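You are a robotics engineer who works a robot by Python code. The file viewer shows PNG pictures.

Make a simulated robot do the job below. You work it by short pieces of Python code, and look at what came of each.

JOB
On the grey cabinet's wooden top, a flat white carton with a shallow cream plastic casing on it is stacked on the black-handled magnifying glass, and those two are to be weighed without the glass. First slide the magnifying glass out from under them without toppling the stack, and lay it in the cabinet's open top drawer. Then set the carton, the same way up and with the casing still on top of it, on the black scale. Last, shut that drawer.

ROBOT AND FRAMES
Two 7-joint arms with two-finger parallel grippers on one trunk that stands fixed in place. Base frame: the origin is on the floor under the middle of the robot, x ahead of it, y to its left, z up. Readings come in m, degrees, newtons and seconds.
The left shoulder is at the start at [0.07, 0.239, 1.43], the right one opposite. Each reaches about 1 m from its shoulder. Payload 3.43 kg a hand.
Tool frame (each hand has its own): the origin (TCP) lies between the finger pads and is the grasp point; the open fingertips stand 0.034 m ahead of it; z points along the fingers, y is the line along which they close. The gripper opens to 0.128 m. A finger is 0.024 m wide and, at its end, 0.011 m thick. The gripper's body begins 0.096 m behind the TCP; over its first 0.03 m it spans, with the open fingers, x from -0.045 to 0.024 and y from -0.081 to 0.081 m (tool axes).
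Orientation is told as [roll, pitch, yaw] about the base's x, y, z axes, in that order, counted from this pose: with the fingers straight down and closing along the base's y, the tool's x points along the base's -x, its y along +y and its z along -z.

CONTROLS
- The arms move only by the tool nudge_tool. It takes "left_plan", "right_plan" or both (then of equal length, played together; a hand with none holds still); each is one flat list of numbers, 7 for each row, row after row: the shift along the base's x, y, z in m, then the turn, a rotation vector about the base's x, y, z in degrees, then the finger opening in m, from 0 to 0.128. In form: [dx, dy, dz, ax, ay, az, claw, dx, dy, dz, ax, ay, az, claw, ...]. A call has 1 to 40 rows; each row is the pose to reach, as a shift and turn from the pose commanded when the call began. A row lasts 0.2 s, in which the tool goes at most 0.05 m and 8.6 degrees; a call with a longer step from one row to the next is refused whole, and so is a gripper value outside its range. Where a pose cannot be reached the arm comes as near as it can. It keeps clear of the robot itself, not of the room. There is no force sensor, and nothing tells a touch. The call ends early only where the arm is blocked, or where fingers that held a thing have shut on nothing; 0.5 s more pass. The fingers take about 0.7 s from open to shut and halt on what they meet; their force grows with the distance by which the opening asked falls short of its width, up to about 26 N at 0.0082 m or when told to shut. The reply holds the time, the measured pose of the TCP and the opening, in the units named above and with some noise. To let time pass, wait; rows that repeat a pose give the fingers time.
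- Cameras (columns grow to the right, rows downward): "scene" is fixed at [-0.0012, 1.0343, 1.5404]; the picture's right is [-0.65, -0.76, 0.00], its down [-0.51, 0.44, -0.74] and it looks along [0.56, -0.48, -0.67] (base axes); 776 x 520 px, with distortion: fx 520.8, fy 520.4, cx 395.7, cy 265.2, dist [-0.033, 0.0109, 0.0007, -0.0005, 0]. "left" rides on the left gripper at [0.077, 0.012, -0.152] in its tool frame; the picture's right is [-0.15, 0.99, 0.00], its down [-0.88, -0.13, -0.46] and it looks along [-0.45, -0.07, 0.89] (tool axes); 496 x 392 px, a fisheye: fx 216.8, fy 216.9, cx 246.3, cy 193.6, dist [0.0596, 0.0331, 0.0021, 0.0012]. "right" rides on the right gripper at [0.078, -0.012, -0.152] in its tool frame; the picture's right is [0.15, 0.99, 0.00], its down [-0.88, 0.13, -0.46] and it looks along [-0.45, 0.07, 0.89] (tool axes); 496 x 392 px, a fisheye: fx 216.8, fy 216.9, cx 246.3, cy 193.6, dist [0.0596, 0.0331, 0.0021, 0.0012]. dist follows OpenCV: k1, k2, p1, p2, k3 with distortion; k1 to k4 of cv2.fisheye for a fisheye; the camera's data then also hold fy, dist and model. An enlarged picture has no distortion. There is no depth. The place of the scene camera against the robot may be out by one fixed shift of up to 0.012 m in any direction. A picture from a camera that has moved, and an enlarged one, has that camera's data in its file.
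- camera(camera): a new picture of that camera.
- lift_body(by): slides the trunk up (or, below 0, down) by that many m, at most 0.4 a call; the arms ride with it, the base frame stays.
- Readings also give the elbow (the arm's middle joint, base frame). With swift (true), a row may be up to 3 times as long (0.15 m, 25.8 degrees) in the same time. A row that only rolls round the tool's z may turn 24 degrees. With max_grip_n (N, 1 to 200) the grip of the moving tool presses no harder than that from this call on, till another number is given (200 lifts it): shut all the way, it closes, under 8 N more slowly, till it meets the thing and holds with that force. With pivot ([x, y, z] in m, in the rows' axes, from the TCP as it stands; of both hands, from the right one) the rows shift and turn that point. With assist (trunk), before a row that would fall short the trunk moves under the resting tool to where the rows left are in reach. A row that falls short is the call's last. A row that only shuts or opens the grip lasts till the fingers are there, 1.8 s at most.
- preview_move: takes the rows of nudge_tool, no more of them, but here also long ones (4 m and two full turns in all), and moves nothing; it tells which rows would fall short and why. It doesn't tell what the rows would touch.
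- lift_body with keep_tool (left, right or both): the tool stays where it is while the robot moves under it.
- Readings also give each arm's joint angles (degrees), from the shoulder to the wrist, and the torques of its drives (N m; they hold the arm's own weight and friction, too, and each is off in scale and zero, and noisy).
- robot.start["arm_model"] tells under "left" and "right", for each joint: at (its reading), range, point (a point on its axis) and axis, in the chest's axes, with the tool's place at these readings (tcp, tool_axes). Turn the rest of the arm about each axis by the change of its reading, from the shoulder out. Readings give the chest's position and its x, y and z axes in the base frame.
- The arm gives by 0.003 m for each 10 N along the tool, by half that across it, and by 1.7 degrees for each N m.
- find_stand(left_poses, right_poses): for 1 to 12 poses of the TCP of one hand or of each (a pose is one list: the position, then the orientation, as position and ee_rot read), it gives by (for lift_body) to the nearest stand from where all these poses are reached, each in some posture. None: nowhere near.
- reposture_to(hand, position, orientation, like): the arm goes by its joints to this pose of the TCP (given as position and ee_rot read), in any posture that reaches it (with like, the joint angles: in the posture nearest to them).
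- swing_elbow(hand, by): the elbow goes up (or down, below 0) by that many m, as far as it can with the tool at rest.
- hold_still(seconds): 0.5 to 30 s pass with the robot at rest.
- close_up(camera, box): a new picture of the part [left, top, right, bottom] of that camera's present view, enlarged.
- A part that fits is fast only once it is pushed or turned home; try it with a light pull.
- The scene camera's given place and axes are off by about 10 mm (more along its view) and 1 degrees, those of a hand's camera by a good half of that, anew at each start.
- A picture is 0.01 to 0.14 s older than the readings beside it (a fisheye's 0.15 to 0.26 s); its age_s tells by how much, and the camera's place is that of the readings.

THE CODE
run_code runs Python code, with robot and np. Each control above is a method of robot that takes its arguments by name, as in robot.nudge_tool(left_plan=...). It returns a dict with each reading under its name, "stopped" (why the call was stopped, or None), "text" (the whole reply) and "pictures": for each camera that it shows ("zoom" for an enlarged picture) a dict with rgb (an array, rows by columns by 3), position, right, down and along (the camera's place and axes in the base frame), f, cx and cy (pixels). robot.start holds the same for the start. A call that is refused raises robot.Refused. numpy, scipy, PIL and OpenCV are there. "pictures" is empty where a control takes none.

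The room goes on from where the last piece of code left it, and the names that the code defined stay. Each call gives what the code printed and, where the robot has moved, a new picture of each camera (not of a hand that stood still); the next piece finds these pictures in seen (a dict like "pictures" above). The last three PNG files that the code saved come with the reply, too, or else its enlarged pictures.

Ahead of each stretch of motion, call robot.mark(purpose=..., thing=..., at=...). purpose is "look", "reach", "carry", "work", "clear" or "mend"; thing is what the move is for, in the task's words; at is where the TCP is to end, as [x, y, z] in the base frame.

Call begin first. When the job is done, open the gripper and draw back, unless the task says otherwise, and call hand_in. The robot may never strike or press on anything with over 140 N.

Request:
begin()

```text
The code runs in /workdir/runs/start0.
clock: 0.0
left_position: [0.367, 0.5708, 1.143]
left_ee_rot: [0.1, 0.1, 0.0]
left_opening: 0.1277
left_joint angles: [-30.3, 73.7, 34.9, 120.9, 79.5, -100.1, 21.1]
left_joint torques: [5.6, 18.44, 9.33, 1.07, -0.06, -0.06, -0.1]
left_elbow: [0.0431, 0.6597, 1.3265]
right_position: [0.5127, 0.0975, 1.177]
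right_ee_rot: [-0.1, 0.1, 0.1]
right_opening: 0.128
right_joint angles: [128.6, -15.2, -140.6, 98.7, -37.3, 37.6, -112.3]
right_joint torques: [21.78, 9.86, 3.99, -1.38, -0.03, 0.07, 0.1]
right_elbow: [0.4042, -0.1078, 1.6636]
trunk travel left (down, up): [-0.91, 0.03]
chest position: [0.0033, 0.0047, 1.4299]
chest axes: [[1.0, 0.0, -0.0028], [0.0, 1.0, -0.0028], [0.0028, 0.0028, 1.0]]
at 0 s; pictures: scene, right, left
```

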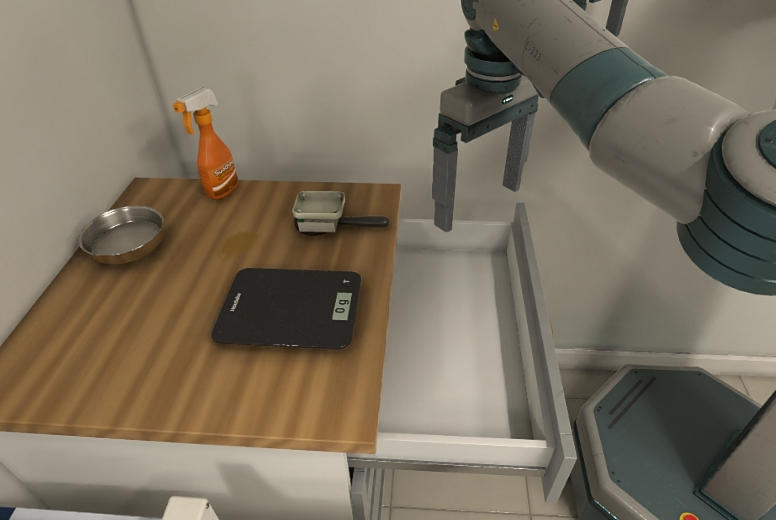

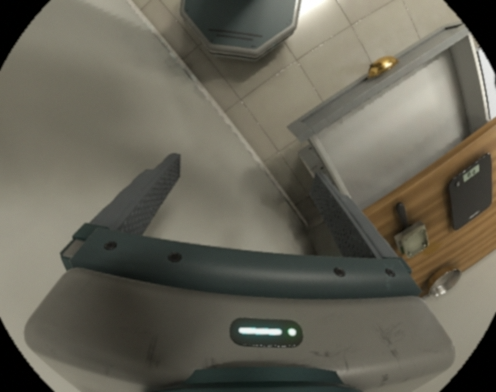

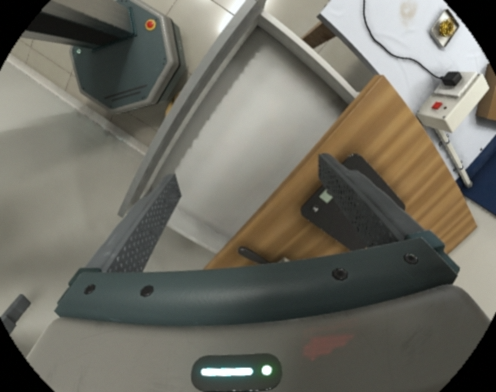

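```python
import json
from PIL import Image
print(robot.start.keys())
for k,p in robot.start['pictures'].items():
    print(k,{a:b for a,b in p.items() if a!='rgb'})
print(robot.start['arm_model'])
z1=robot.close_up(camera='scene',box=[275,170,405,257])
print(z1['text'])
z2=robot.close_up(camera='right',box=[370,185,460,275])
z3=robot.close_up(camera='scene',box=[190,240,400,380])
print({a:b for a,b in z1['pictures']['zoom'].items() if a!='rgb'})
```

```text
dict_keys(['stopped', 'text', 'clock', 'left_position', 'left_ee_rot', 'left_opening', 'left_joint angles', 'left_joint torques', 'left_elbow', 'right_position', 'right_ee_rot', 'right_opening', 'right_joint angles', 'right_joint torques', 'right_elbow', 'trunk travel left (down, up)', 'chest position', 'chest axes', 'pictures', 'arm_model'])
scene {'position': array([-1.2000e-03,  1.0343e+00,  1.5404e+00]), 'right': array([-0.6533, -0.7571,  0.    ]), 'down': array([-0.5084,  0.4388, -0.7409]), 'along': array([ 0.5609, -0.4841, -0.6716]), 'f': 520.8, 'cx': 395.7, 'cy': 265.2, 'fy': 520.4, 'dist': array([-0.033 ,  0.0109,  0.0007, -0.0005,  0.    ]), 'model': 'radial', 'age_s': 0.054}
right {'position': array([0.4353, 0.0867, 1.3304]), 'right': array([-1.467e-01,  9.892e-01, -7.000e-04]), 'down': array([0.8806, 0.131 , 0.4553]), 'along': array([ 0.4505,  0.0662, -0.8903]), 'f': 216.8, 'cx': 246.3, 'cy': 193.6, 'fy': 216.9, 'dist': array([0.0596, 0.0331, 0.0021, 0.0012]), 'model': 'fisheye', 'age_s': 0.218}
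left {'position': array([0.2888, 0.5797, 1.296 ]), 'right': array([1.463e-01, 9.892e-01, 6.000e-04]), 'down': array([ 0.8813, -0.1306,  0.4542]), 'along': array([ 0.4494, -0.066 , -0.8908]), 'f': 216.8, 'cx': 246.3, 'cy': 193.6, 'fy': 216.9, 'dist': array([0.0596, 0.0331, 0.0021, 0.0012]), 'model': 'fisheye', 'age_s': 0.249}
{'left': {'at': [-30.28, 73.71, 34.89, 120.91, 79.49, -100.09, 21.13], 'range': [[-66.0, 170.0], [-23.0, 147.0], [-147.0, 147.0], [2.0, 144.0], [-164.0, 164.0], [-115.0, 115.0], [-172.0, 172.0]], 'point': [[0.066, 0.1593, 0.001], [0.0659, 0.2355, 0.0012], [0.0479, 0.3589, -0.0296], [0.0378, 0.6522, -0.0995], [0.1492, 0.6434, -0.086], [0.3592, 0.562, -0.0453], [0.3594, 0.5622, -0.1003]], 'axis': [[0.0, -1.0, -0.0028], [0.865, 0.0014, -0.5019], [0.1408, -0.9605, 0.24], [0.0997, -0.2274, -0.9687], [-0.9174, 0.3559, -0.178], [-0.3606, -0.9327, -0.0064], [-0.0049, -0.0049, 1.0]], 'slides': [False, False, False, False, False, False, False], 'tcp': [0.3603, 0.5631, -0.2813], 'tool_axes': [[-1.0, 0.0002, -0.0049], [0.0002, 1.0, 0.0049], [0.0049, 0.0049, -1.0]]}, 'right': {'at': [128.57, -15.16, -140.56, 98.7, -37.33, 37.65, -112.32], 'range': [[-66.0, 170.0], [-23.0, 147.0], [-147.0, 147.0], [2.0, 144.0], [-164.0, 164.0], [-115.0, 115.0], [-172.0, 172.0]], 'point': [[0.066, -0.1673, 0.0001], [0.066, -0.2434, -0.0001], [0.1627, -0.21, 0.0776], [0.4, -0.112, 0.2359], [0.4515, -0.0393, 0.1671], [0.5054, 0.0908, -0.0133], [0.5057, 0.0911, -0.0683]], 'axis': [[0.0, -1.0, -0.0028], [0.6257, 0.0022, -0.7801], [0.7529, 0.2599, 0.6047], [-0.5551, 0.7444, 0.3712], [0.2357, 0.5687, -0.7881], [-0.9251, 0.3798, -0.0027], [0.0048, 0.0046, -1.0]], 'slides': [False, False, False, False, False, False, False], 'tcp': [0.5065, 0.0919, -0.2493], 'tool_axes': [[-1.0, 0.0, -0.0048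], [0.0, 1.0, 0.0046], [0.0048, 0.0046, -1.0]]}}
5.94 times; it has an f, cx and cy of its own
{'position': array([-1.2000e-03,  1.0343e+00,  1.5404e+00]), 'right': array([-0.6533, -0.7571,  0.    ]), 'down': array([-0.5084,  0.4388, -0.7409]), 'along': array([ 0.5609, -0.4841, -0.6716]), 'f': 3094.6, 'cx': 719.9, 'cy': 568.0, 'age_s': 0.054}
at 0 s; pictures: 002_zoom.png, 003_zoom.png, 004_zoom.png
```

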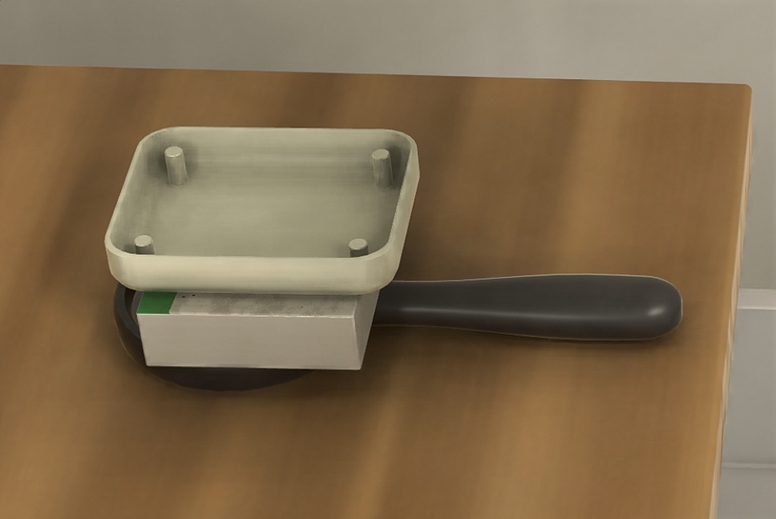

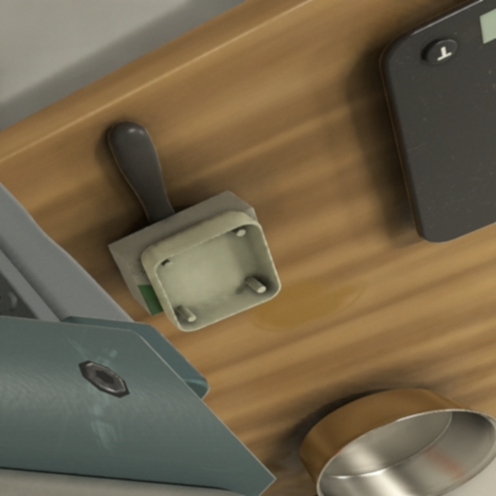

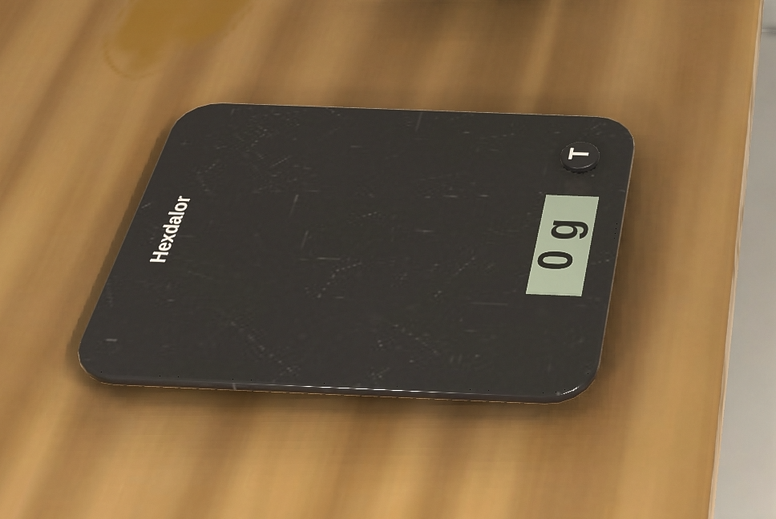

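```python
import cv2
from scipy.spatial.transform import Rotation as Rot
np.set_printoptions(precision=4,suppress=True,linewidth=160)
def Rm(p): return np.stack([p['right'],p['down'],p['along']],1)
def ray(p,uv):
    uv=np.array(uv,float).reshape(-1,1,2)
    K=np.array([[p['f'],0,p['cx']],[0,p.get('fy',p['f']),p['cy']],[0,0,1]])
    if p.get('model')=='fisheye': n=cv2.fisheye.undistortPoints(uv,K,np.array(p['dist'],float))
    elif p.get('model')=='radial': n=cv2.undistortPoints(uv,K,np.array(p['dist'],float))
    else: n=(uv-[p['cx'],p['cy']])/[K[0,0],K[1,1]]
    n=n.reshape(2); d=Rm(p)@np.array([n[0],n[1],1]); return np.array(p['position'],float),d/np.linalg.norm(d)
def onz(p,uv,z):
    o,d=ray(p,uv); return o+d*(z-o[2])/d[2]
def tri(*obs):
    A=np.zeros((3,3));b=np.zeros(3);rs=[ray(p,uv) for p,uv in obs]
    for o,d in rs:
        M=np.eye(3)-np.outer(d,d);A+=M;b+=M@o
    x=np.linalg.solve(A,b)
    return x,[round(float(np.linalg.norm(np.cross(x-o,d))),4) for o,d in rs]
def proj(p,X):
    X=np.array(X,float).reshape(-1,3); c=(X-p['position'])@Rm(p)
    K=np.array([[p['f'],0,p['cx']],[0,p.get('fy',p['f']),p['cy']],[0,0,1]])
    if p.get('model')=='fisheye': u,_=cv2.fisheye.projectPoints(c.reshape(-1,1,3),np.zeros(3),np.zeros(3),K,np.array(p['dist'],float))
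    else: u,_=cv2.projectPoints(c.reshape(-1,1,3),np.zeros(3),np.zeros(3),K,np.array(p.get('dist',np.zeros(5)),float))
    return u.reshape(-1,2)
def zoom(cam,box):
    return robot.close_up(camera=cam,box=[int(b) for b in box])['pictures']['zoom']
S0=robot.start['pictures']['scene'];R0=robot.start['pictures']['right'];L0=robot.start['pictures']['left']
Z1=z1['pictures']['zoom'];Z2=z2['pictures']['zoom'];Z3=z3['pictures']['zoom']
print('T button',tri((Z3,(579,154)),(Z2,(441,50))))
print('handle end',tri((Z1,(680,305)),(Z2,(124,124))))
for n,a,b in [('post far-left',(174,152),(190,317)),('post far right',(380,154),(165,263)),('near right',(358,244),(241,233)),('near left',(143,241),(261,289))]:
    print(n,tri((Z1,a),(Z2,b)))
Z4=zoom('left',[225,175,345,285])
Z5=zoom('right',[340,30,430,110])
Z6=zoom('right',[425,135,496,240])
```

```text
T button (array([0.5324, 0.6799, 0.9225]), [0.0048, 0.0048])
handle end (array([0.6207, 0.5096, 0.9146]), [0.0058, 0.0058])
post far-left (array([0.7588, 0.6134, 0.9495]), [0.0056, 0.0056])
post far right (array([0.7107, 0.5635, 0.9511]), [0.006, 0.006])
near right (array([0.6747, 0.599 , 0.9526]), [0.0049, 0.0049])
near left (array([0.7231, 0.6487, 0.9503]), [0.0051, 0.0051])
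at 0 s; pictures: 005_zoom.png, 006_zoom.png, 007_zoom.png
```

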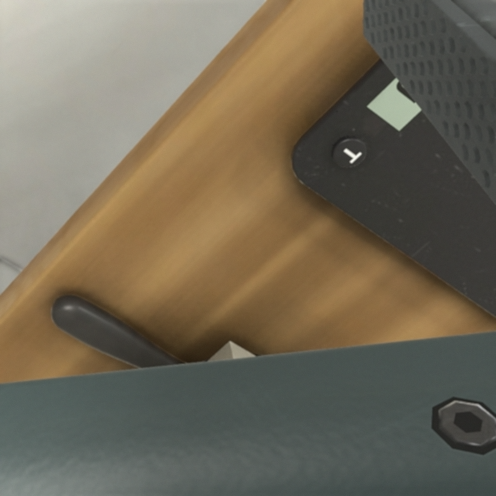

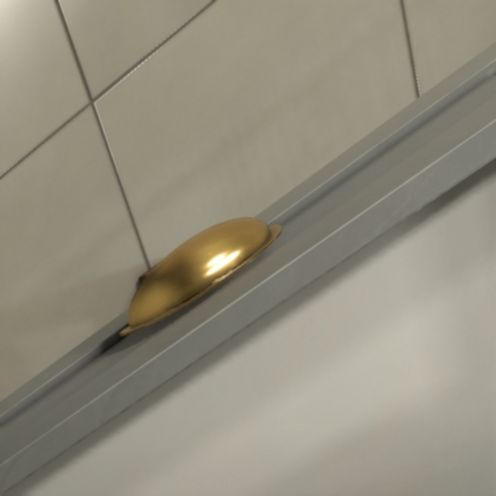

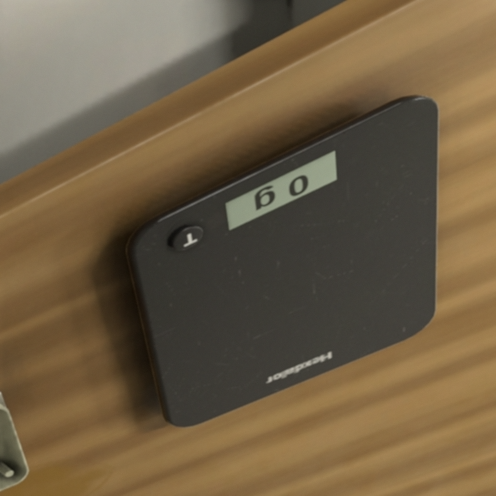

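```python
Z7=zoom('scene',[400,120,580,241])
Z8=zoom('scene',[360,370,584,520])
Z9=zoom('right',[275,100,385,210])
```

```text
at 0 s; pictures: 008_zoom.png, 009_zoom.png, 010_zoom.png
```

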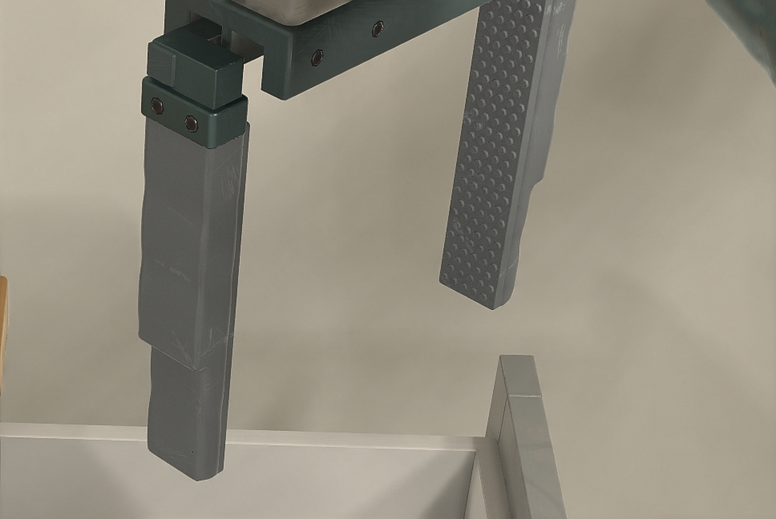

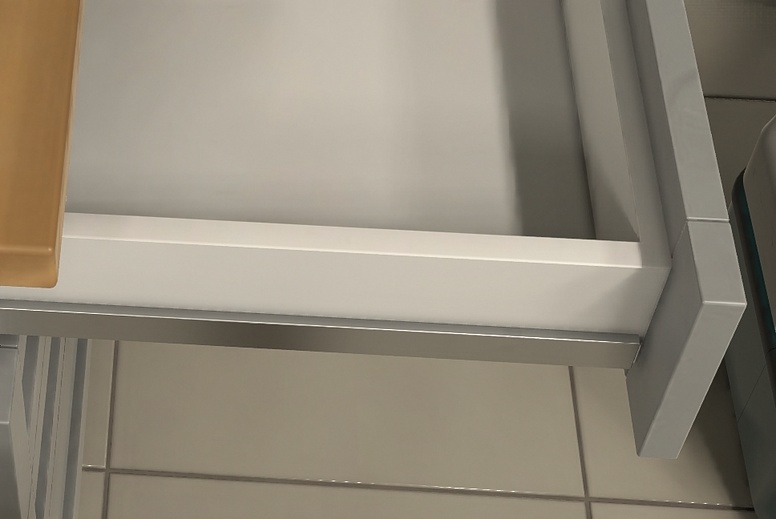

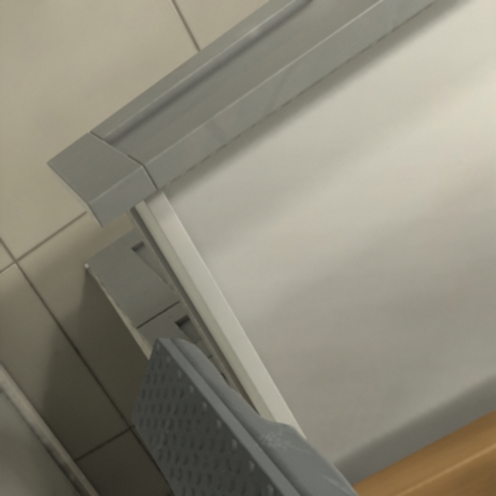

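```python
Z10=zoom('left',[225,0,405,130])
Z11=zoom('left',[100,160,230,280])
Z12=zoom('right',[415,10,496,100])
```

```text
at 0 s; pictures: 011_zoom.png, 012_zoom.png, 013_zoom.png
```

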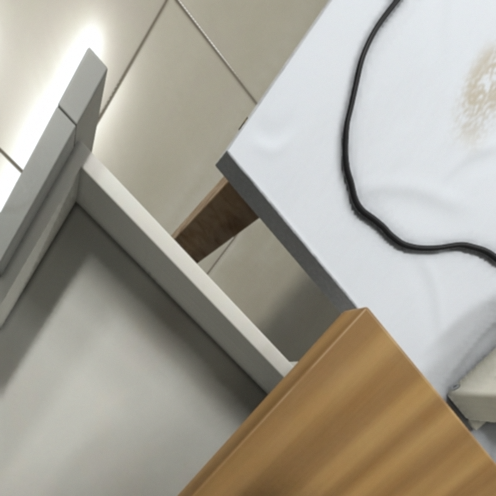

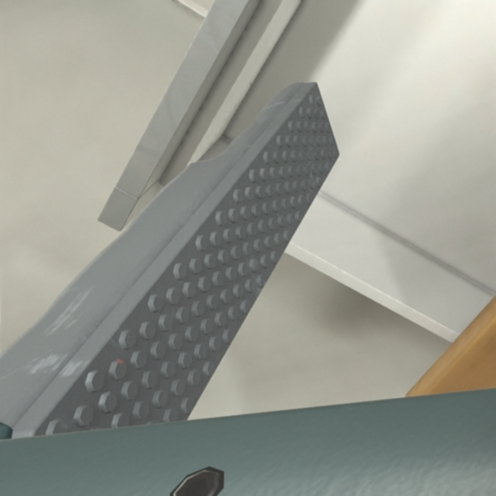

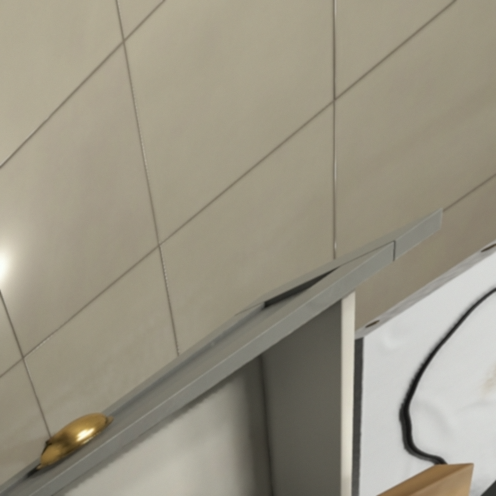

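```python
def sheet(ims,name):
    h=max(i.shape[0] for i in ims); out=np.zeros((h,sum(i.shape[1] for i in ims),3),np.uint8);x=0
    for i in ims: out[:i.shape[0],x:x+i.shape[1]]=i;x+=i.shape[1]
    Image.fromarray(out).save(name)
ZLa=zoom('left',[135,145,218,228]);ZLb=zoom('left',[285,130,368,213])
ZRa=zoom('right',[135,125,218,208]);ZRb=zoom('right',[280,140,363,223])
sheet([ZLa['rgb'],ZLb['rgb']],'a.png');sheet([ZRa['rgb'],ZRb['rgb']],'b.png')
B0=np.diag([-1.,1,-1])
def toolR(rot): return Rot.from_euler('xyz',rot,degrees=True).as_matrix()@B0
st=robot.start
for h,zs in [('left',[ZLa,ZLb,Z7]),('right',[ZRa,ZRb])]:
    P=np.array(st[h+'_position']);R=toolR(st[h+'_ee_rot'])
    pts=[P+R@np.array([sx*.012,sy*.064,.034]) for sy in(-1,1) for sx in(1,-1)]
    for z in zs: print(h,proj(z,pts).round(0).tolist())
```

```text
left [[288.0, 191.0], [326.0, 312.0], [1032.0, 87.0], [1031.0, 218.0]]
left [[-544.0, 281.0], [-508.0, 396.0], [169.0, 181.0], [168.0, 306.0]]
left [[479.0, 346.0], [425.0, 316.0], [210.0, 503.0], [156.0, 467.0]]
right [[279.0, 202.0], [279.0, 331.0], [1009.0, 303.0], [972.0, 422.0]]
right [[-544.0, 115.0], [-544.0, 243.0], [186.0, 216.0], [149.0, 334.0]]
at 0 s; pictures: a.png, b.png
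```

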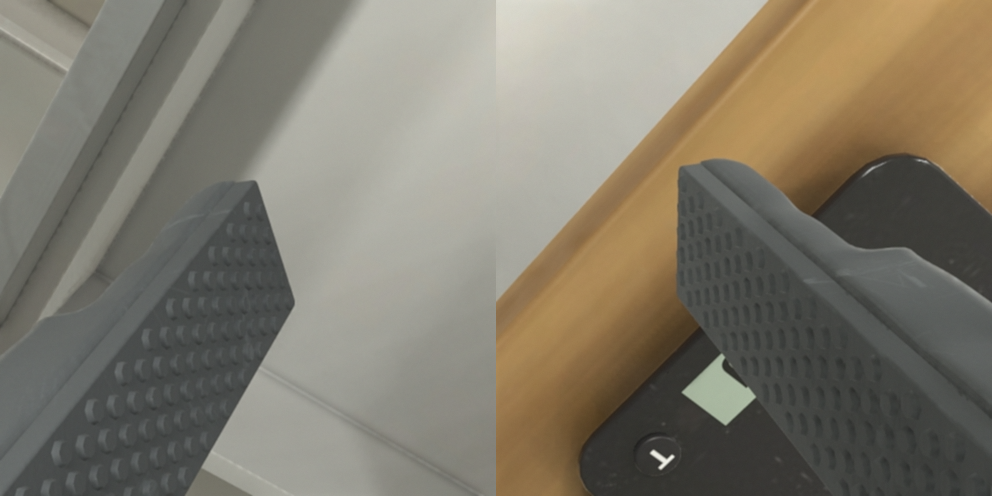

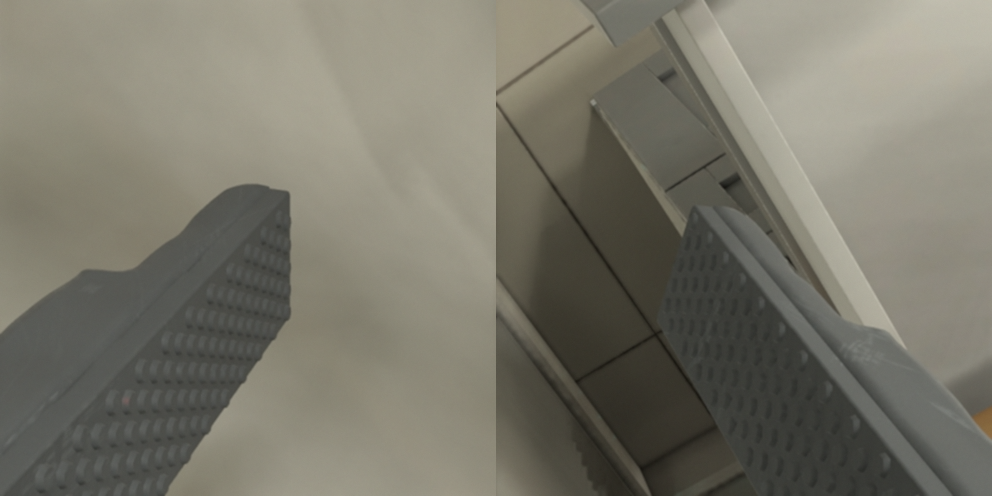

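```python
from scipy.optimize import least_squares
for z in [S0,Z1,Z3,Z7,Z8]: z['cam']='scene'
for z in [R0,Z2,Z5,Z6,Z9,Z12,ZRa,ZRb]: z['cam']='right'
for z in [L0,Z4,Z10,Z11,ZLa,ZLb]: z['cam']='left'
def zoom(cam,box):
    z=robot.close_up(camera=cam,box=[int(b) for b in box])['pictures']['zoom']; z['cam']=cam; return z
CAL={c:np.zeros(6) for c in ['scene','left','right']}
def cor(p,cal=None):
    c=(cal or CAL)[p['cam']]; R=Rm(p); q=dict(p)
    u,_,vt=np.linalg.svd(R);R=u@vt
    R2=R@Rot.from_rotvec(c[3:]).as_matrix(); q['position']=p['position']+R@c[:3]
    q['right'],q['down'],q['along']=R2.T; return q
def tip(h,sx,sy,r=st):
    return np.array(r[h+'_position'])+toolR(r[h+'_ee_rot'])@np.array([sx*.012,sy*r[h+'_opening']/2,.034])
KN=[(ZLa,(256,181),tip('left',1,-1)),(ZLa,(294,302),tip('left',-1,-1)),(ZLb,(184,167),tip('left',1,1)),(ZLb,(182,294),tip('left',-1,1)),
(ZRa,(289,192),tip('right',1,-1)),(ZRa,(290,317),tip('right',-1,-1)),(ZRb,(199,206),tip('right',1,1)),(ZRb,(164,323),tip('right',-1,1)),
(Z7,(493,309),tip('left',1,-1)),(Z7,(440,282),tip('left',-1,-1)),(Z7,(223,469),tip('left',1,1))]
PT={'T':[(Z3,(579,154)),(Z2,(443,51)),(Z6,(189,239)),(Z4,(351,155))],
'p1':[(Z1,(174,152)),(Z2,(190,317))],'p2':[(Z1,(380,154)),(Z2,(165,263))],'p3':[(Z1,(358,244)),(Z2,(241,233))],'p4':[(Z1,(143,241)),(Z2,(261,289))],
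'lcdA':[(Z3,(543,195)),(Z6,(229,230)),(Z4,(399,131)),(ZLb,(230,425))],
'lcdB':[(Z3,(599,197)),(Z6,(225,203)),(Z4,(366,106)),(ZLb,(186,392))],
'lcdC':[(Z3,(582,296)),(Z6,(335,151))],'lcdD':[(Z3,(526,294)),(Z6,(336,181))],
'dfL_out':[(Z8,(746,303)),(Z10,(89,48)),(Z12,(442,209))],
'dfL_in':[(Z8,(703,302)),(Z10,(107,67)),(Z12,(442,230))],
'dfL_seam_out':[(Z8,(729,220)),(Z10,(59,107)),(Z12,(394,241))],
'dfL_seam_in':[(Z8,(687,219)),(Z10,(77,125)),(Z12,(394,261))],
'dfR_out':[(Z7,(533,355)),(Z9,(89,204)),(Z11,(98,220))],
'dfR_in':[(Z7,(501,355)),(Z9,(102,227)),(Z11,(121,231))],
'dfR_seam_out':[(Z7,(541,397)),(Z9,(144,165)),(Z11,(114,188))],
'topL':[(Z8,(54,250)),(Z10,(367,308)),(Z12,(473,464))],
}
def bundle():
    names=list(PT); X0=[tri(*[(cor(p),u) for p,u in PT[n]])[0] for n in names]
    def camray(p,u):
        o,d=ray(p,u); R=Rm(p); return np.linalg.solve(R,d)
    obs=[(p,camray(p,u),i) for i,n in enumerate(names) for p,u in PT[n]]
    kn=[(p,camray(p,u),X) for p,u,X in KN]
    def f(x):
        cal={c:x[6*i:6*i+6] for i,c in enumerate(CAL)};X=x[18:].reshape(-1,3);r=[]
        cache={}
        def g(p):
            if id(p) not in cache: q=cor(p,cal);cache[id(p)]=(q['position'],Rm(q))
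            return cache[id(p)]
        for p,d,i in obs:
            o,R=g(p); r+=list(np.cross(X[i]-o,R@d)/0.0007)
        for p,d,Y in kn:
            o,R=g(p); r+=list(np.cross(Y-o,R@d)/0.0006)
        for c in cal:
            s=1 if c=='scene' else .6
            r+=list(cal[c]/(s*np.array([.007,.007,.012,.012,.012,.012])))
        return np.array(r)
    s=least_squares(f,np.r_[np.concatenate(list(CAL.values())),np.ravel(X0)],loss='soft_l1')
    for i,c in enumerate(CAL): CAL[c]=s.x[6*i:6*i+6]; print(c,CAL[c][:3],np.degrees(CAL[c][3:]))
    out={}
    for n in names:
        x,e=tri(*[(cor(p),u) for p,u in PT[n]]);out[n]=x;print(n,x,e)
    print('known',[round(float(np.linalg.norm(np.cross(X-ray(cor(p),u)[0],ray(cor(p),u)[1]))),4) for p,u,X in KN])
    return out
W=bundle()
```

```text
scene [-0.0051  0.0072  0.0055] [-0.1386  0.0123  0.8981]
left [0.001  0.0013 0.0119] [ 0.0921  0.1548 -0.2052]
right [-0.0031  0.0014  0.001 ] [-0.1601  0.2219  0.3387]
T [0.5358 0.6879 0.9186] [0.0002, 0.0007, 0.0004, 0.0002]
p1 [0.7634 0.6168 0.9451] [0.0001, 0.0001]
p2 [0.7151 0.5675 0.9455] [0.0005, 0.0005]
p3 [0.6788 0.6038 0.9474] [0.0003, 0.0003]
p4 [0.7276 0.6528 0.9462] [0.0002, 0.0002]
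lcdA [0.5271 0.7143 0.9157] [0.0011, 0.0003, 0.0006, 0.0006]
lcdB [0.5095 0.6967 0.916 ] [0.0004, 0.0001, 0.0005, 0.0003]
lcdC [0.4673 0.7391 0.9168] [0.0001, 0.0001]
lcdD [0.4849 0.7562 0.9167] [0.0005, 0.0005]
dfL_out [0.1007 0.635  0.8652] [0.0002, 0.0003, 0.0002]
dfL_in [0.1122 0.6472 0.8659] [0.0003, 0.0006, 0.0007]
dfL_seam_out [0.1257 0.6097 0.8647] [0.0006, 0.0012, 0.001]
dfL_seam_in [0.1374 0.622  0.8651] [0.0004, 0.0006, 0.0006]
dfR_out [0.5215 0.2135 0.862 ] [0.0001, 0.0, 0.0001]
dfR_in [0.5336 0.2248 0.8609] [0.0005, 0.0001, 0.0005]
dfR_seam_out [0.4961 0.2387 0.8627] [0.0009, 0.0005, 0.0011]
topL [0.2857 0.8349 0.8982] [0.0006, 0.0003, 0.0003]
known [0.0006, 0.001, 0.0005, 0.0007, 0.0001, 0.0008, 0.0006, 0.0004, 0.0002, 0.0012, 0.001]
at 0 s; pictures: none, as the robot has not moved
```

```python
U=np.array([1,1,0])/2**.5;V=np.array([-1,1,0])/2**.5;ZZ=np.array([0,0,1.])
CM=np.stack([U,V,ZZ])
def cab(X): return CM@np.array(X)
def base(c): return CM.T@np.array(c,float)
for n in W: print(n,cab(W[n]))
def up(p,box,k=3):
    im=p['rgb'][box[1]:box[3],box[0]:box[2]]
    return cv2.resize(im,None,fx=k,fy=k,interpolation=cv2.INTER_CUBIC)
Z13=zoom('right',[380,195,445,260])
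Image.fromarray(up(Z13,[0,0,496,496],2)).save('a.png')
Image.fromarray(up(Z1,[90,110,450,410],3)).save('b.png')
Image.fromarray(up(Z1,[350,230,776,400],3)).save('c.png')
```

```text
T [0.8653 0.1076 0.9186]
p1 [ 0.9759 -0.1037  0.9451]
p2 [ 0.9069 -0.1044  0.9455]
p3 [ 0.9069 -0.0531  0.9474]
p4 [ 0.976  -0.0529  0.9462]
lcdA [0.8778 0.1324 0.9157]
lcdB [0.8529 0.1324 0.916 ]
lcdC [0.853  0.1922 0.9168]
lcdD [0.8775 0.1919 0.9167]
dfL_out [0.5202 0.3778 0.8652]
dfL_in [0.537  0.3783 0.8659]
dfL_seam_out [0.52   0.3423 0.8647]
dfL_seam_in [0.537  0.3427 0.8651]
dfR_out [ 0.5197 -0.2178  0.862 ]
dfR_in [ 0.5363 -0.2183  0.8609]
dfR_seam_out [ 0.5196 -0.182   0.8627]
topL [0.7924 0.3884 0.8982]
at 0 s; pictures: a.png, b.png, c.png
```

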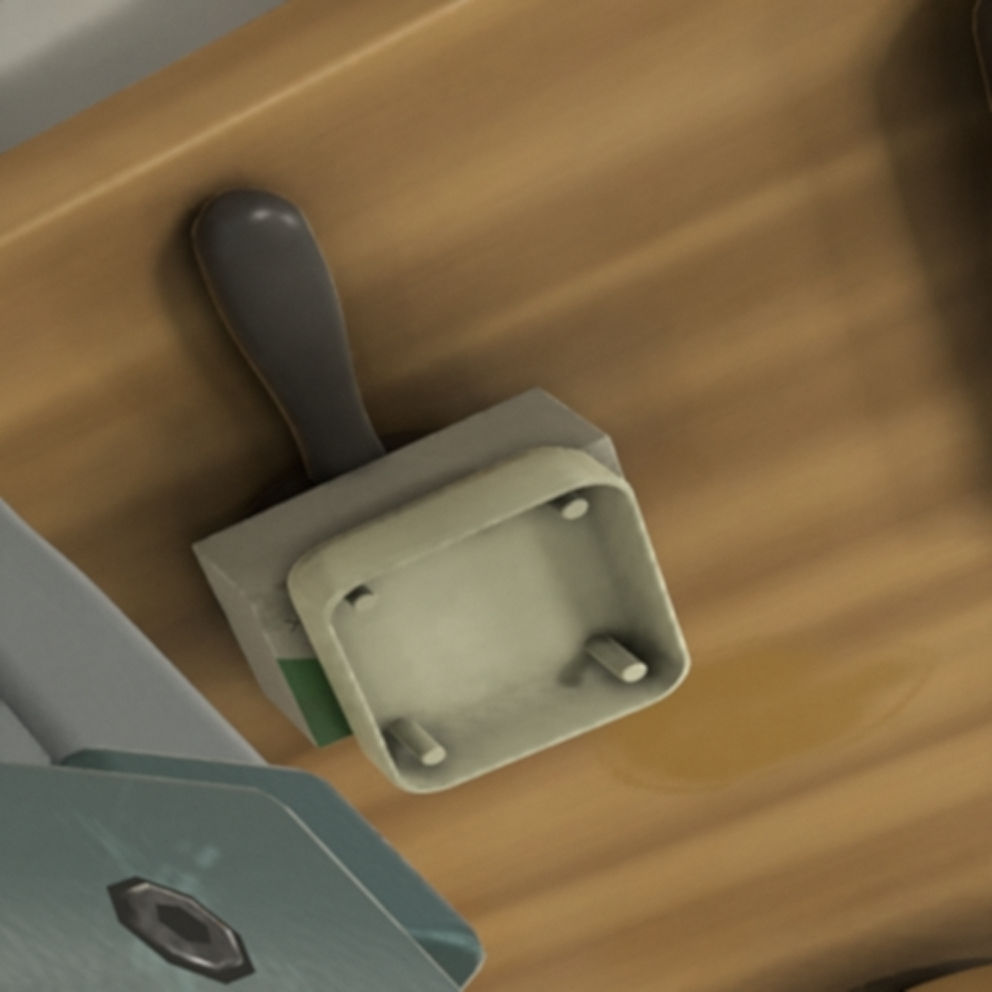

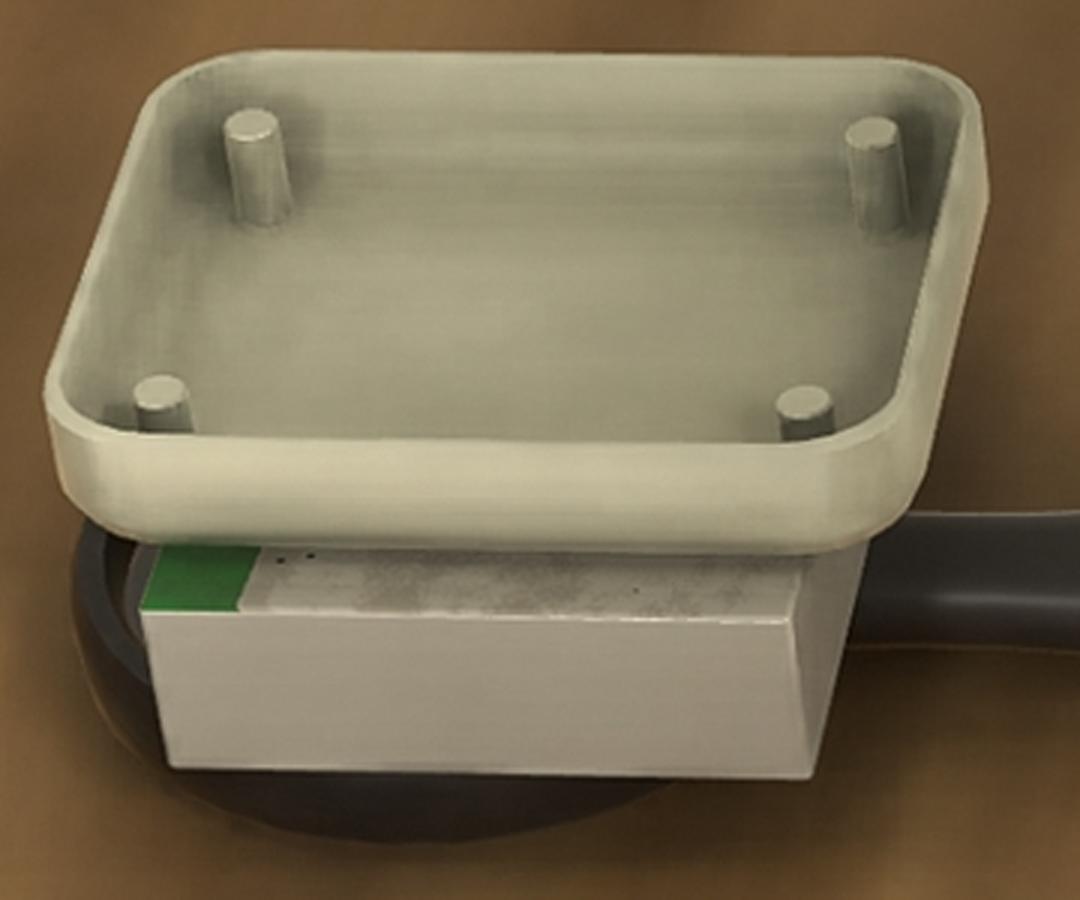

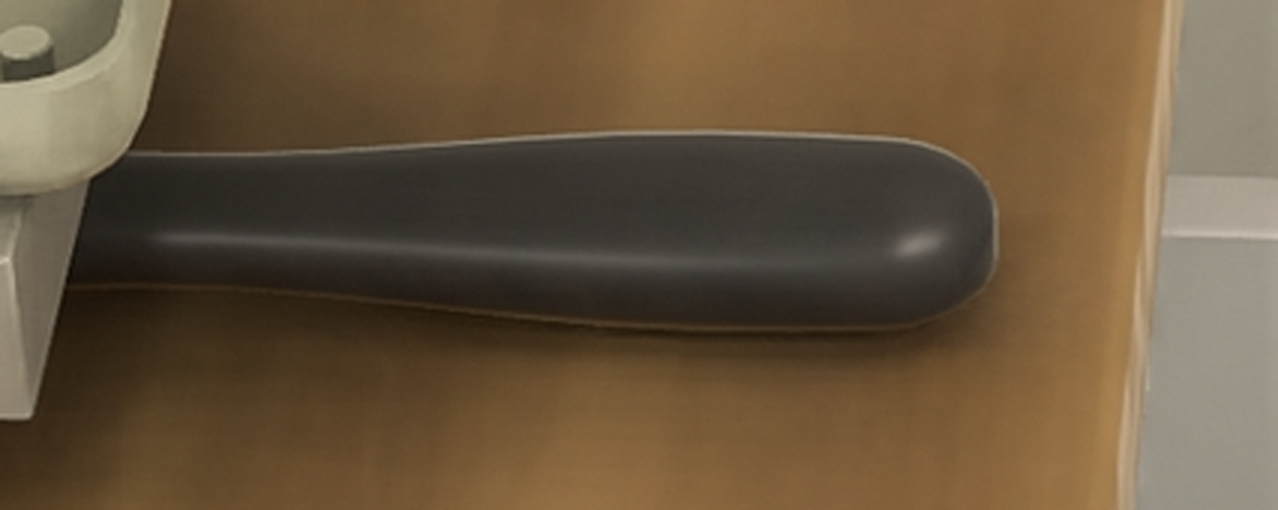

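```python
def b1(u,v): return (90+(u+.5)/3-.5,110+(v+.5)/3-.5)
def c1(u,v): return (350+(u+.5)/3-.5,230+(v+.5)/3-.5)
def a1(u,v): return ((u+.5)/2-.5,(v+.5)/2-.5)
def T(*obs):
    x,e=tri(*[(cor(p),u) for p,u in obs]); return cab(x),e
def OZ(p,u,z): return cab(onz(cor(p),u,z))
def OP(p,u,ax,val):
    o,d=ray(cor(p),u);o=cab(o);d=cab(d);return o+d*(val-o[ax])/d[ax]
cb=T((Z1,b1(812,778)),(Z13,a1(538,388)));ct=T((Z1,b1(789,622)),(Z13,a1(609,437)),(Z4,(230,358)))
print('carton bottom',cb,'top',ct)
print(T((Z1,b1(812,778)),(Z13,a1(538,388)),(Z4,(230,341))))
zb=cb[0][2];zt=ct[0][2]
print('near back bottom',OZ(Z1,b1(171,768),zb),'top',OZ(Z1,b1(139,610),zt))
print('far front bottom',OZ(Z13,a1(193,546),zb),'top',OZ(Z13,a1(250,601),zt),'far back top',OZ(Z13,a1(319,746),zt))
print('far front bottom',OP(Z13,a1(193,546),0,cb[0][0]),'top',OP(Z13,a1(250,601),0,cb[0][0]))
for n,a,b in [('p1',(251,125),(432,755)),('p2',(872,133),(363,603)),('p3',(804,402),(574,508)),('p4',(160,392),(633,670))]: print(n,T((Z1,b1(*a)),(Z13,a1(*b))))
for z in [.947,.95,.953]:
    print(z,'rim S',[OZ(Z1,b1(*a),z)[:2] for a in [(550,54),(500,440),(95,240),(938,260)]])
    print(z,'rim R',[OZ(Z13,a1(*a),z)[:2] for a in [(355,695),(660,575),(550,748),(460,531)]])
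print('top edge',[OZ(Z1,a,.898) for a in [(748,88),(728,300),(710,500),(10,66)]],[OZ(Z13,a1(*a),.898) for a in [(0,245),(480,3)]])
for z in [.904,.907,.91]:
    print(z,'handle S',[OZ(Z1,c1(*a),z)[:2] for a in [(998,232),(750,131),(750,328),(450,143),(450,309),(150,152),(150,285)]])
    print(z,'handle R',[OZ(Z13,a1(*a),z)[:2] for a in [(240,190),(210,285),(322,255),(305,470),(378,440)]])
    print(z,'handle L',[OZ(Z4,a,z)[:2] for a in [(54,304),(95,305),(76,339)]])
print('ring',[OZ(Z1,b1(*a),.903) for a in [(72,590),(420,843)]])
print('scale',[OZ(Z3,a,.916) for a in [(400,109),(340,389),(125,240),(617,260)]])
print('drawer floor',T((Z10,(77,204)),(Z12,(259,354))))
print('drawer side top',T((Z8,(640,242)),(Z10,(82,166)),(Z12,(341,299))),T((Z7,(476,451)),(Z9,(163,193))))
print('drawer floor R',T((S0,(505,252)),(ZLa,(96,272))))
print('pull',OP(Z5,(122,333),0,.523),OP(Z5,(281,229),0,.523))
print('bottle',OZ(S0,(221,195),.898),'pan',OZ(S0,(125,250),.898),'stain',OZ(S0,(238,245),.898))
print('wall',[OZ(S0,a,0) for a in [(570,368),(770,377)]],[OZ(R0,a,0) for a in [(190,62),(280,180)]])
```

```text
carton bottom (array([ 0.9064, -0.0334,  0.9125]), [0.0004, 0.0004]) top (array([ 0.9053, -0.0331,  0.9317]), [0.002, 0.0026, 0.0046])
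(array([ 0.9064, -0.0331,  0.9122]), [0.0002, 0.0007, 0.0007])
near back bottom [ 0.9751 -0.0313  0.9125] top [ 0.9764 -0.0339  0.9317]
far front bottom [ 0.906  -0.1232  0.9125] top [ 0.9098 -0.1225  0.9317] far back top [ 0.9759 -0.1228  0.9317]
far front bottom [ 0.9064 -0.1231  0.9122] top [ 0.9064 -0.1233  0.9342]
p1 (array([ 0.9762, -0.1035,  0.9458]), [0.0002, 0.0002])
p2 (array([ 0.9073, -0.104 ,  0.9467]), [0.0004, 0.0004])
p3 (array([ 0.9069, -0.0531,  0.9473]), [0.0, 0.0])
p4 (array([ 0.9759, -0.0528,  0.9463]), [0.0, 0.0])
0.947 rim S [array([ 0.9449, -0.1165]), array([ 0.938 , -0.0452]), array([ 0.9883, -0.0791]), array([ 0.8963, -0.0796])]
0.947 rim R [array([ 0.9393, -0.1147]), array([ 0.9439, -0.0403]), array([ 0.9914, -0.0776]), array([ 0.8976, -0.0779])]
0.95 rim S [array([ 0.9438, -0.1122]), array([ 0.937 , -0.0412]), array([ 0.987 , -0.0749]), array([ 0.8955, -0.0755])]
0.95 rim R [array([ 0.9349, -0.1158]), array([ 0.9394, -0.042 ]), array([ 0.9865, -0.079 ]), array([ 0.8935, -0.0792])]
0.953 rim S [array([ 0.9427, -0.1078]), array([ 0.9359, -0.0372]), array([ 0.9857, -0.0707]), array([ 0.8946, -0.0713])]
0.953 rim R [array([ 0.9304, -0.1168]), array([ 0.9349, -0.0436]), array([ 0.9816, -0.0803]), array([ 0.8893, -0.0806])]
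top edge [array([ 0.7924, -0.2212,  0.898 ]), array([ 0.792 , -0.0937,  0.898 ]), array([0.7914, 0.0086, 0.898 ]), array([ 1.0672, -0.2234,  0.898 ])] [array([ 0.7914, -0.1282,  0.898 ]), array([ 0.7937, -0.0092,  0.898 ])]
0.904 handle S [array([ 0.8064, -0.0813]), array([ 0.8355, -0.0985]), array([ 0.8322, -0.0629]), array([ 0.8689, -0.0947]), array([ 0.8654, -0.0647]), array([ 0.9023, -0.0914]), array([ 0.899 , -0.0673])]
0.904 handle R [array([ 0.8062, -0.0751]), array([ 0.8308, -0.09  ]), array([ 0.839 , -0.0638]), array([ 0.9084, -0.0874]), array([ 0.9099, -0.0684])]
0.904 handle L [array([ 0.8067, -0.0791]), array([ 0.8271, -0.0649]), array([ 0.8342, -0.0937])]
0.907 handle S [array([ 0.806 , -0.0774]), array([ 0.835 , -0.0945]), array([ 0.8318, -0.0591]), array([ 0.8683, -0.0907]), array([ 0.8648, -0.0609]), array([ 0.9015, -0.0875]), array([ 0.8982, -0.0635])]
0.907 handle R [array([ 0.8031, -0.0763]), array([ 0.8276, -0.0911]), array([ 0.8357, -0.0651]), array([ 0.9046, -0.0886]), array([ 0.9061, -0.0697])]
0.907 handle L [array([ 0.8053, -0.0769]), array([ 0.8255, -0.0628]), array([ 0.8325, -0.0914])]
0.91 handle S [array([ 0.8057, -0.0735]), array([ 0.8346, -0.0905]), array([ 0.8313, -0.0553]), array([ 0.8676, -0.0868]), array([ 0.8642, -0.057 ]), array([ 0.9007, -0.0835]), array([ 0.8974, -0.0597])]
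0.91 handle R [array([ 0.8   , -0.0776]), array([ 0.8243, -0.0923]), array([ 0.8324, -0.0665]), array([ 0.9008, -0.0897]), array([ 0.9023, -0.071 ])]
0.91 handle L [array([ 0.8038, -0.0747]), array([ 0.8239, -0.0607]), array([ 0.8308, -0.0891])]
ring [array([ 0.9961, -0.0739,  0.903 ]), array([ 0.9493, -0.0316,  0.903 ])]
scale [array([0.9551, 0.0785, 0.916 ]), array([0.9456, 0.2472, 0.916 ]), array([1.0599, 0.1693, 0.916 ]), array([0.8406, 0.1699, 0.916 ])]
drawer floor (array([0.5622, 0.3255, 0.7744]), [0.0101, 0.0101])
drawer side top (array([0.5495, 0.3365, 0.8341]), [0.0005, 0.0007, 0.0005]) (array([ 0.5498, -0.1754,  0.832 ]), [0.0011, 0.0011])
drawer floor R (array([ 0.5501, -0.178 ,  0.751 ]), [0.0014, 0.0014])
pull [0.523  0.0407 0.7588] [0.523  0.1377 0.7804]
bottle [ 1.1746 -0.1648  0.898 ] pan [1.3024 0.0225 0.898 ] stain [ 1.0895 -0.0022  0.898 ]
wall [array([ 0.1996, -0.4282,  0.    ]), array([-0.5045, -0.4232,  0.    ])] [array([ 0.045 , -0.4036,  0.    ]), array([ 0.9756, -0.4108,  0.    ])]
at 0 s; pictures: none, as the robot has not moved
```

```python
AM=robot.start['arm_model']
def fk(h,q):
    m=AM[h];R=np.eye(3);t=np.zeros(3);pts=[]
    for i in range(7):
        p=np.array(m['point'][i]);a=np.array(m['axis'][i]);a/=np.linalg.norm(a)
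        pts.append(R@p+t)
        r=Rot.from_rotvec(a*np.radians(q[i]-m['at'][i])).as_matrix()
        t=t+R@(p-r@p);R=R@r
    return R@np.array(m['tcp'])+t,R@np.array(m['tool_axes']).T,np.array(pts)
for e in [2,10,20,30,40,50,60]:
    q=list(AM['right']['at']);q[3]=e;_,_,p=fk('right',q);print(e,np.linalg.norm(p[5]-p[1]))
def ori(tilt,psi=0,flip=False):
    # tilt from vertical, fingers leaning to heading psi (from u to v); camera on the robot's side unless flip
    R=Rot.from_euler('z',45+psi,degrees=True).as_matrix()@Rot.from_euler('y',-tilt,degrees=True).as_matrix()@B0
    return R@np.diag([-1.,-1,1]) if flip else R
def eul(R): return Rot.from_matrix(R@B0.T).as_euler('xyz',degrees=True)
def pose_tip(tipc,R): return base(tipc)-0.034*R[:,2],R
def pl(P): return [float(x) for x in np.r_[P[0],eul(P[1])]]
for tilt in [50,55,58,60,65,70]:
  for flip in [False,True]:
    r=robot.find_stand(left_poses=[pl(pose_tip([.941,-.078,.917],ori(10))),pl(pose_tip([.965,.163,.921],ori(10)))],right_poses=[pl(pose_tip([.842,-.077,.91],ori(tilt,0,flip)))])
    print(tilt,flip,r['text'])
Zh=zoom('scene',[400,0,700,240])
```

```text
2 0.765896572004102
10 0.7676937356545481
20 0.7647560215217011
30 0.7560820220888499
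40 0.7417406901186009
50 0.721846338647517
60 0.6965582449785238
50 False by: None
50 True by: None
55 False by: None
55 True by: None
58 False by: None
58 True by: None
60 False by: None
60 True by: None
65 False by: None
65 True by: None
70 False by: None
70 True by: None
at 0 s; pictures: scene, 031_zoom.png
```

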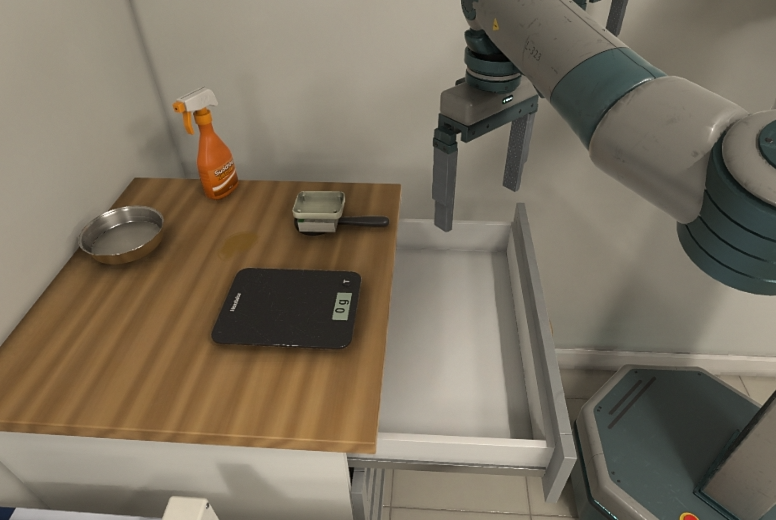

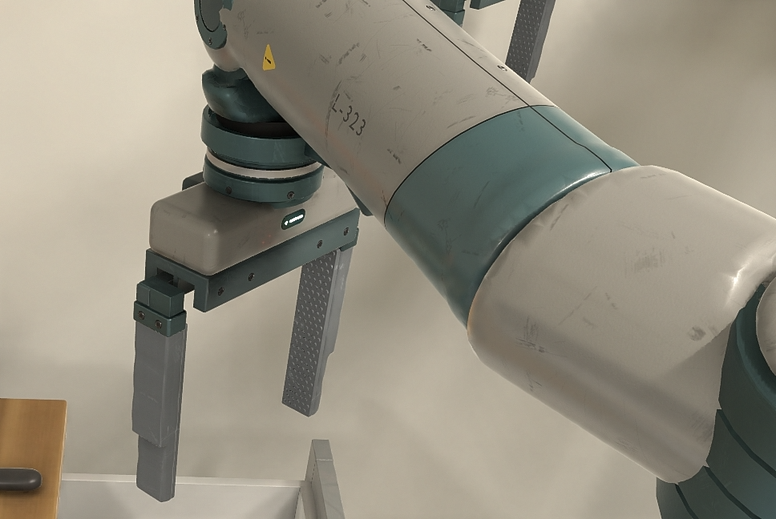

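```python
import time
t=time.time()
for tilt in [0,10,20,30]:
    print('L',tilt,robot.find_stand(left_poses=[pl(pose_tip([.941,-.078,.917],ori(tilt)))])['text'],robot.find_stand(left_poses=[pl(pose_tip([.965,.163,.921],ori(tilt)))])['text'])
for tilt in [55,60,65,70,75,80]:
  for u in [.83,.842]:
    print('R',tilt,u,[robot.find_stand(right_poses=[pl(pose_tip([u,-.077,.91],ori(tilt,0,flip)))])['text'] for flip in [False,True]])
print(time.time()-t)
```

```text
L 0 by: None by: None
L 10 by: -0.2 by: -0.2
L 20 by: -0.2 by: -0.2
L 30 by: -0.2 by: -0.2
R 55 0.83 ['by: None', 'by: None']
R 55 0.842 ['by: None', 'by: None']
R 60 0.83 ['by: None', 'by: None']
R 60 0.842 ['by: None', 'by: None']
R 65 0.83 ['by: None', 'by: None']
R 65 0.842 ['by: None', 'by: None']
R 70 0.83 ['by: None', 'by: None']
R 70 0.842 ['by: None', 'by: None']
R 75 0.83 ['by: None', 'by: None']
R 75 0.842 ['by: None', 'by: None']
R 80 0.83 ['by: None', 'by: None']
R 80 0.842 ['by: None', 'by: None']
2.0535404682159424
at 0 s; pictures: scene
```

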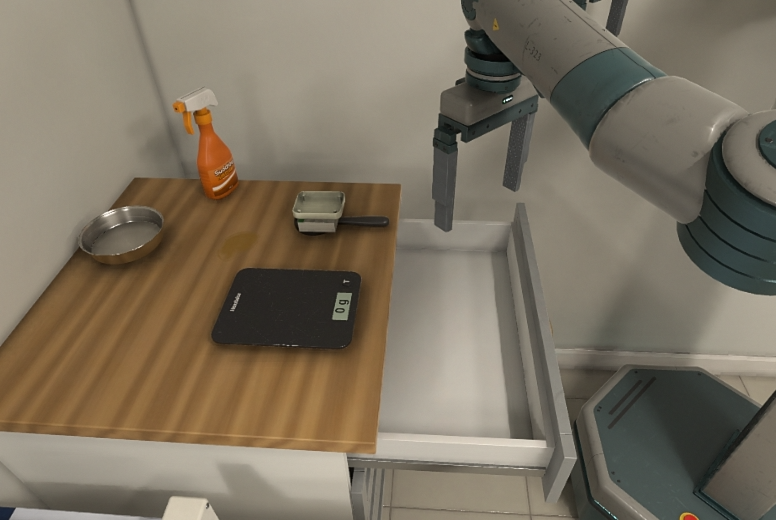

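```python
Zf=zoom('scene',[385,150,515,237])
P=np.array(st['left_position']);R=toolR(st['left_ee_rot'])
im=Zf['rgb'].copy()
for dz in [0,.01,.02,.03,.04,.05]:
    pts=[P+R@np.array([sx*.012,.06385+t,.034-dz]) for sx,t in [(1,0),(1,.011),(-1,.011)]]
    cv2.polylines(im,[proj(cor(Zf),pts).round().astype(np.int32)],False,(255,0,0),1)
sheet([cv2.resize(Zf['rgb'][:,230:480],None,fx=2,fy=2),cv2.resize(im[:,230:480],None,fx=2,fy=2)],'a.png')
CMD={'p':np.array(st['left_position']),'R':toolR([0,0,0]),'o':.128}
def row(p,R,o): return list(p-CMD['p'])+list(Rot.from_matrix(R@CMD['R'].T).as_rotvec(degrees=True))+[o]
def prev(ws):
    r=robot.preview_move(left_plan=[float(x) for w in ws for x in row(*w)]);print(r['text']);return r
def wp(tipc,R,o): return (*pose_tip(tipc,R),o)
Rs=ori(0,-90)
r=prev([wp([.873,-.077,.95],Rs,.015),wp([.873,-.077,.915],Rs,.015),wp([.86,-.077,.96],Rs,.128),wp([.81,-.077,.96],ori(0),.06),wp([.81,-.077,.90],ori(0),.06),wp([.63,-.0,.94],ori(0),.02),wp([.63,-.0,.755],ori(0),.02),wp([.63,-.0,.95],ori(0),.02),
 wp([.98,-.078,.97],ori(25),.12),wp([.98,-.078,.906],ori(25),.12),wp([.965,.163,.95],ori(25),.12),wp([.965,.163,.924],ori(25),.12),wp([.48,.08,.95],ori(30),.02),wp([.49,.08,.84],ori(35),.02),wp([.81,.08,.84],ori(45),.02)])
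print(r.keys())
```

```text
left hand would fall short: row 13 (row 13: joint 4 at its end (1 is at the shoulder); short by 0.062 m and 1.0 degrees; another posture of the arm reaches the last pose; with assist the robot looks for a place from which the rows are in reach)
dict_keys(['stopped', 'text', 'left hand would fall short', 'pictures'])
at 0 s; pictures: scene, a.png
```

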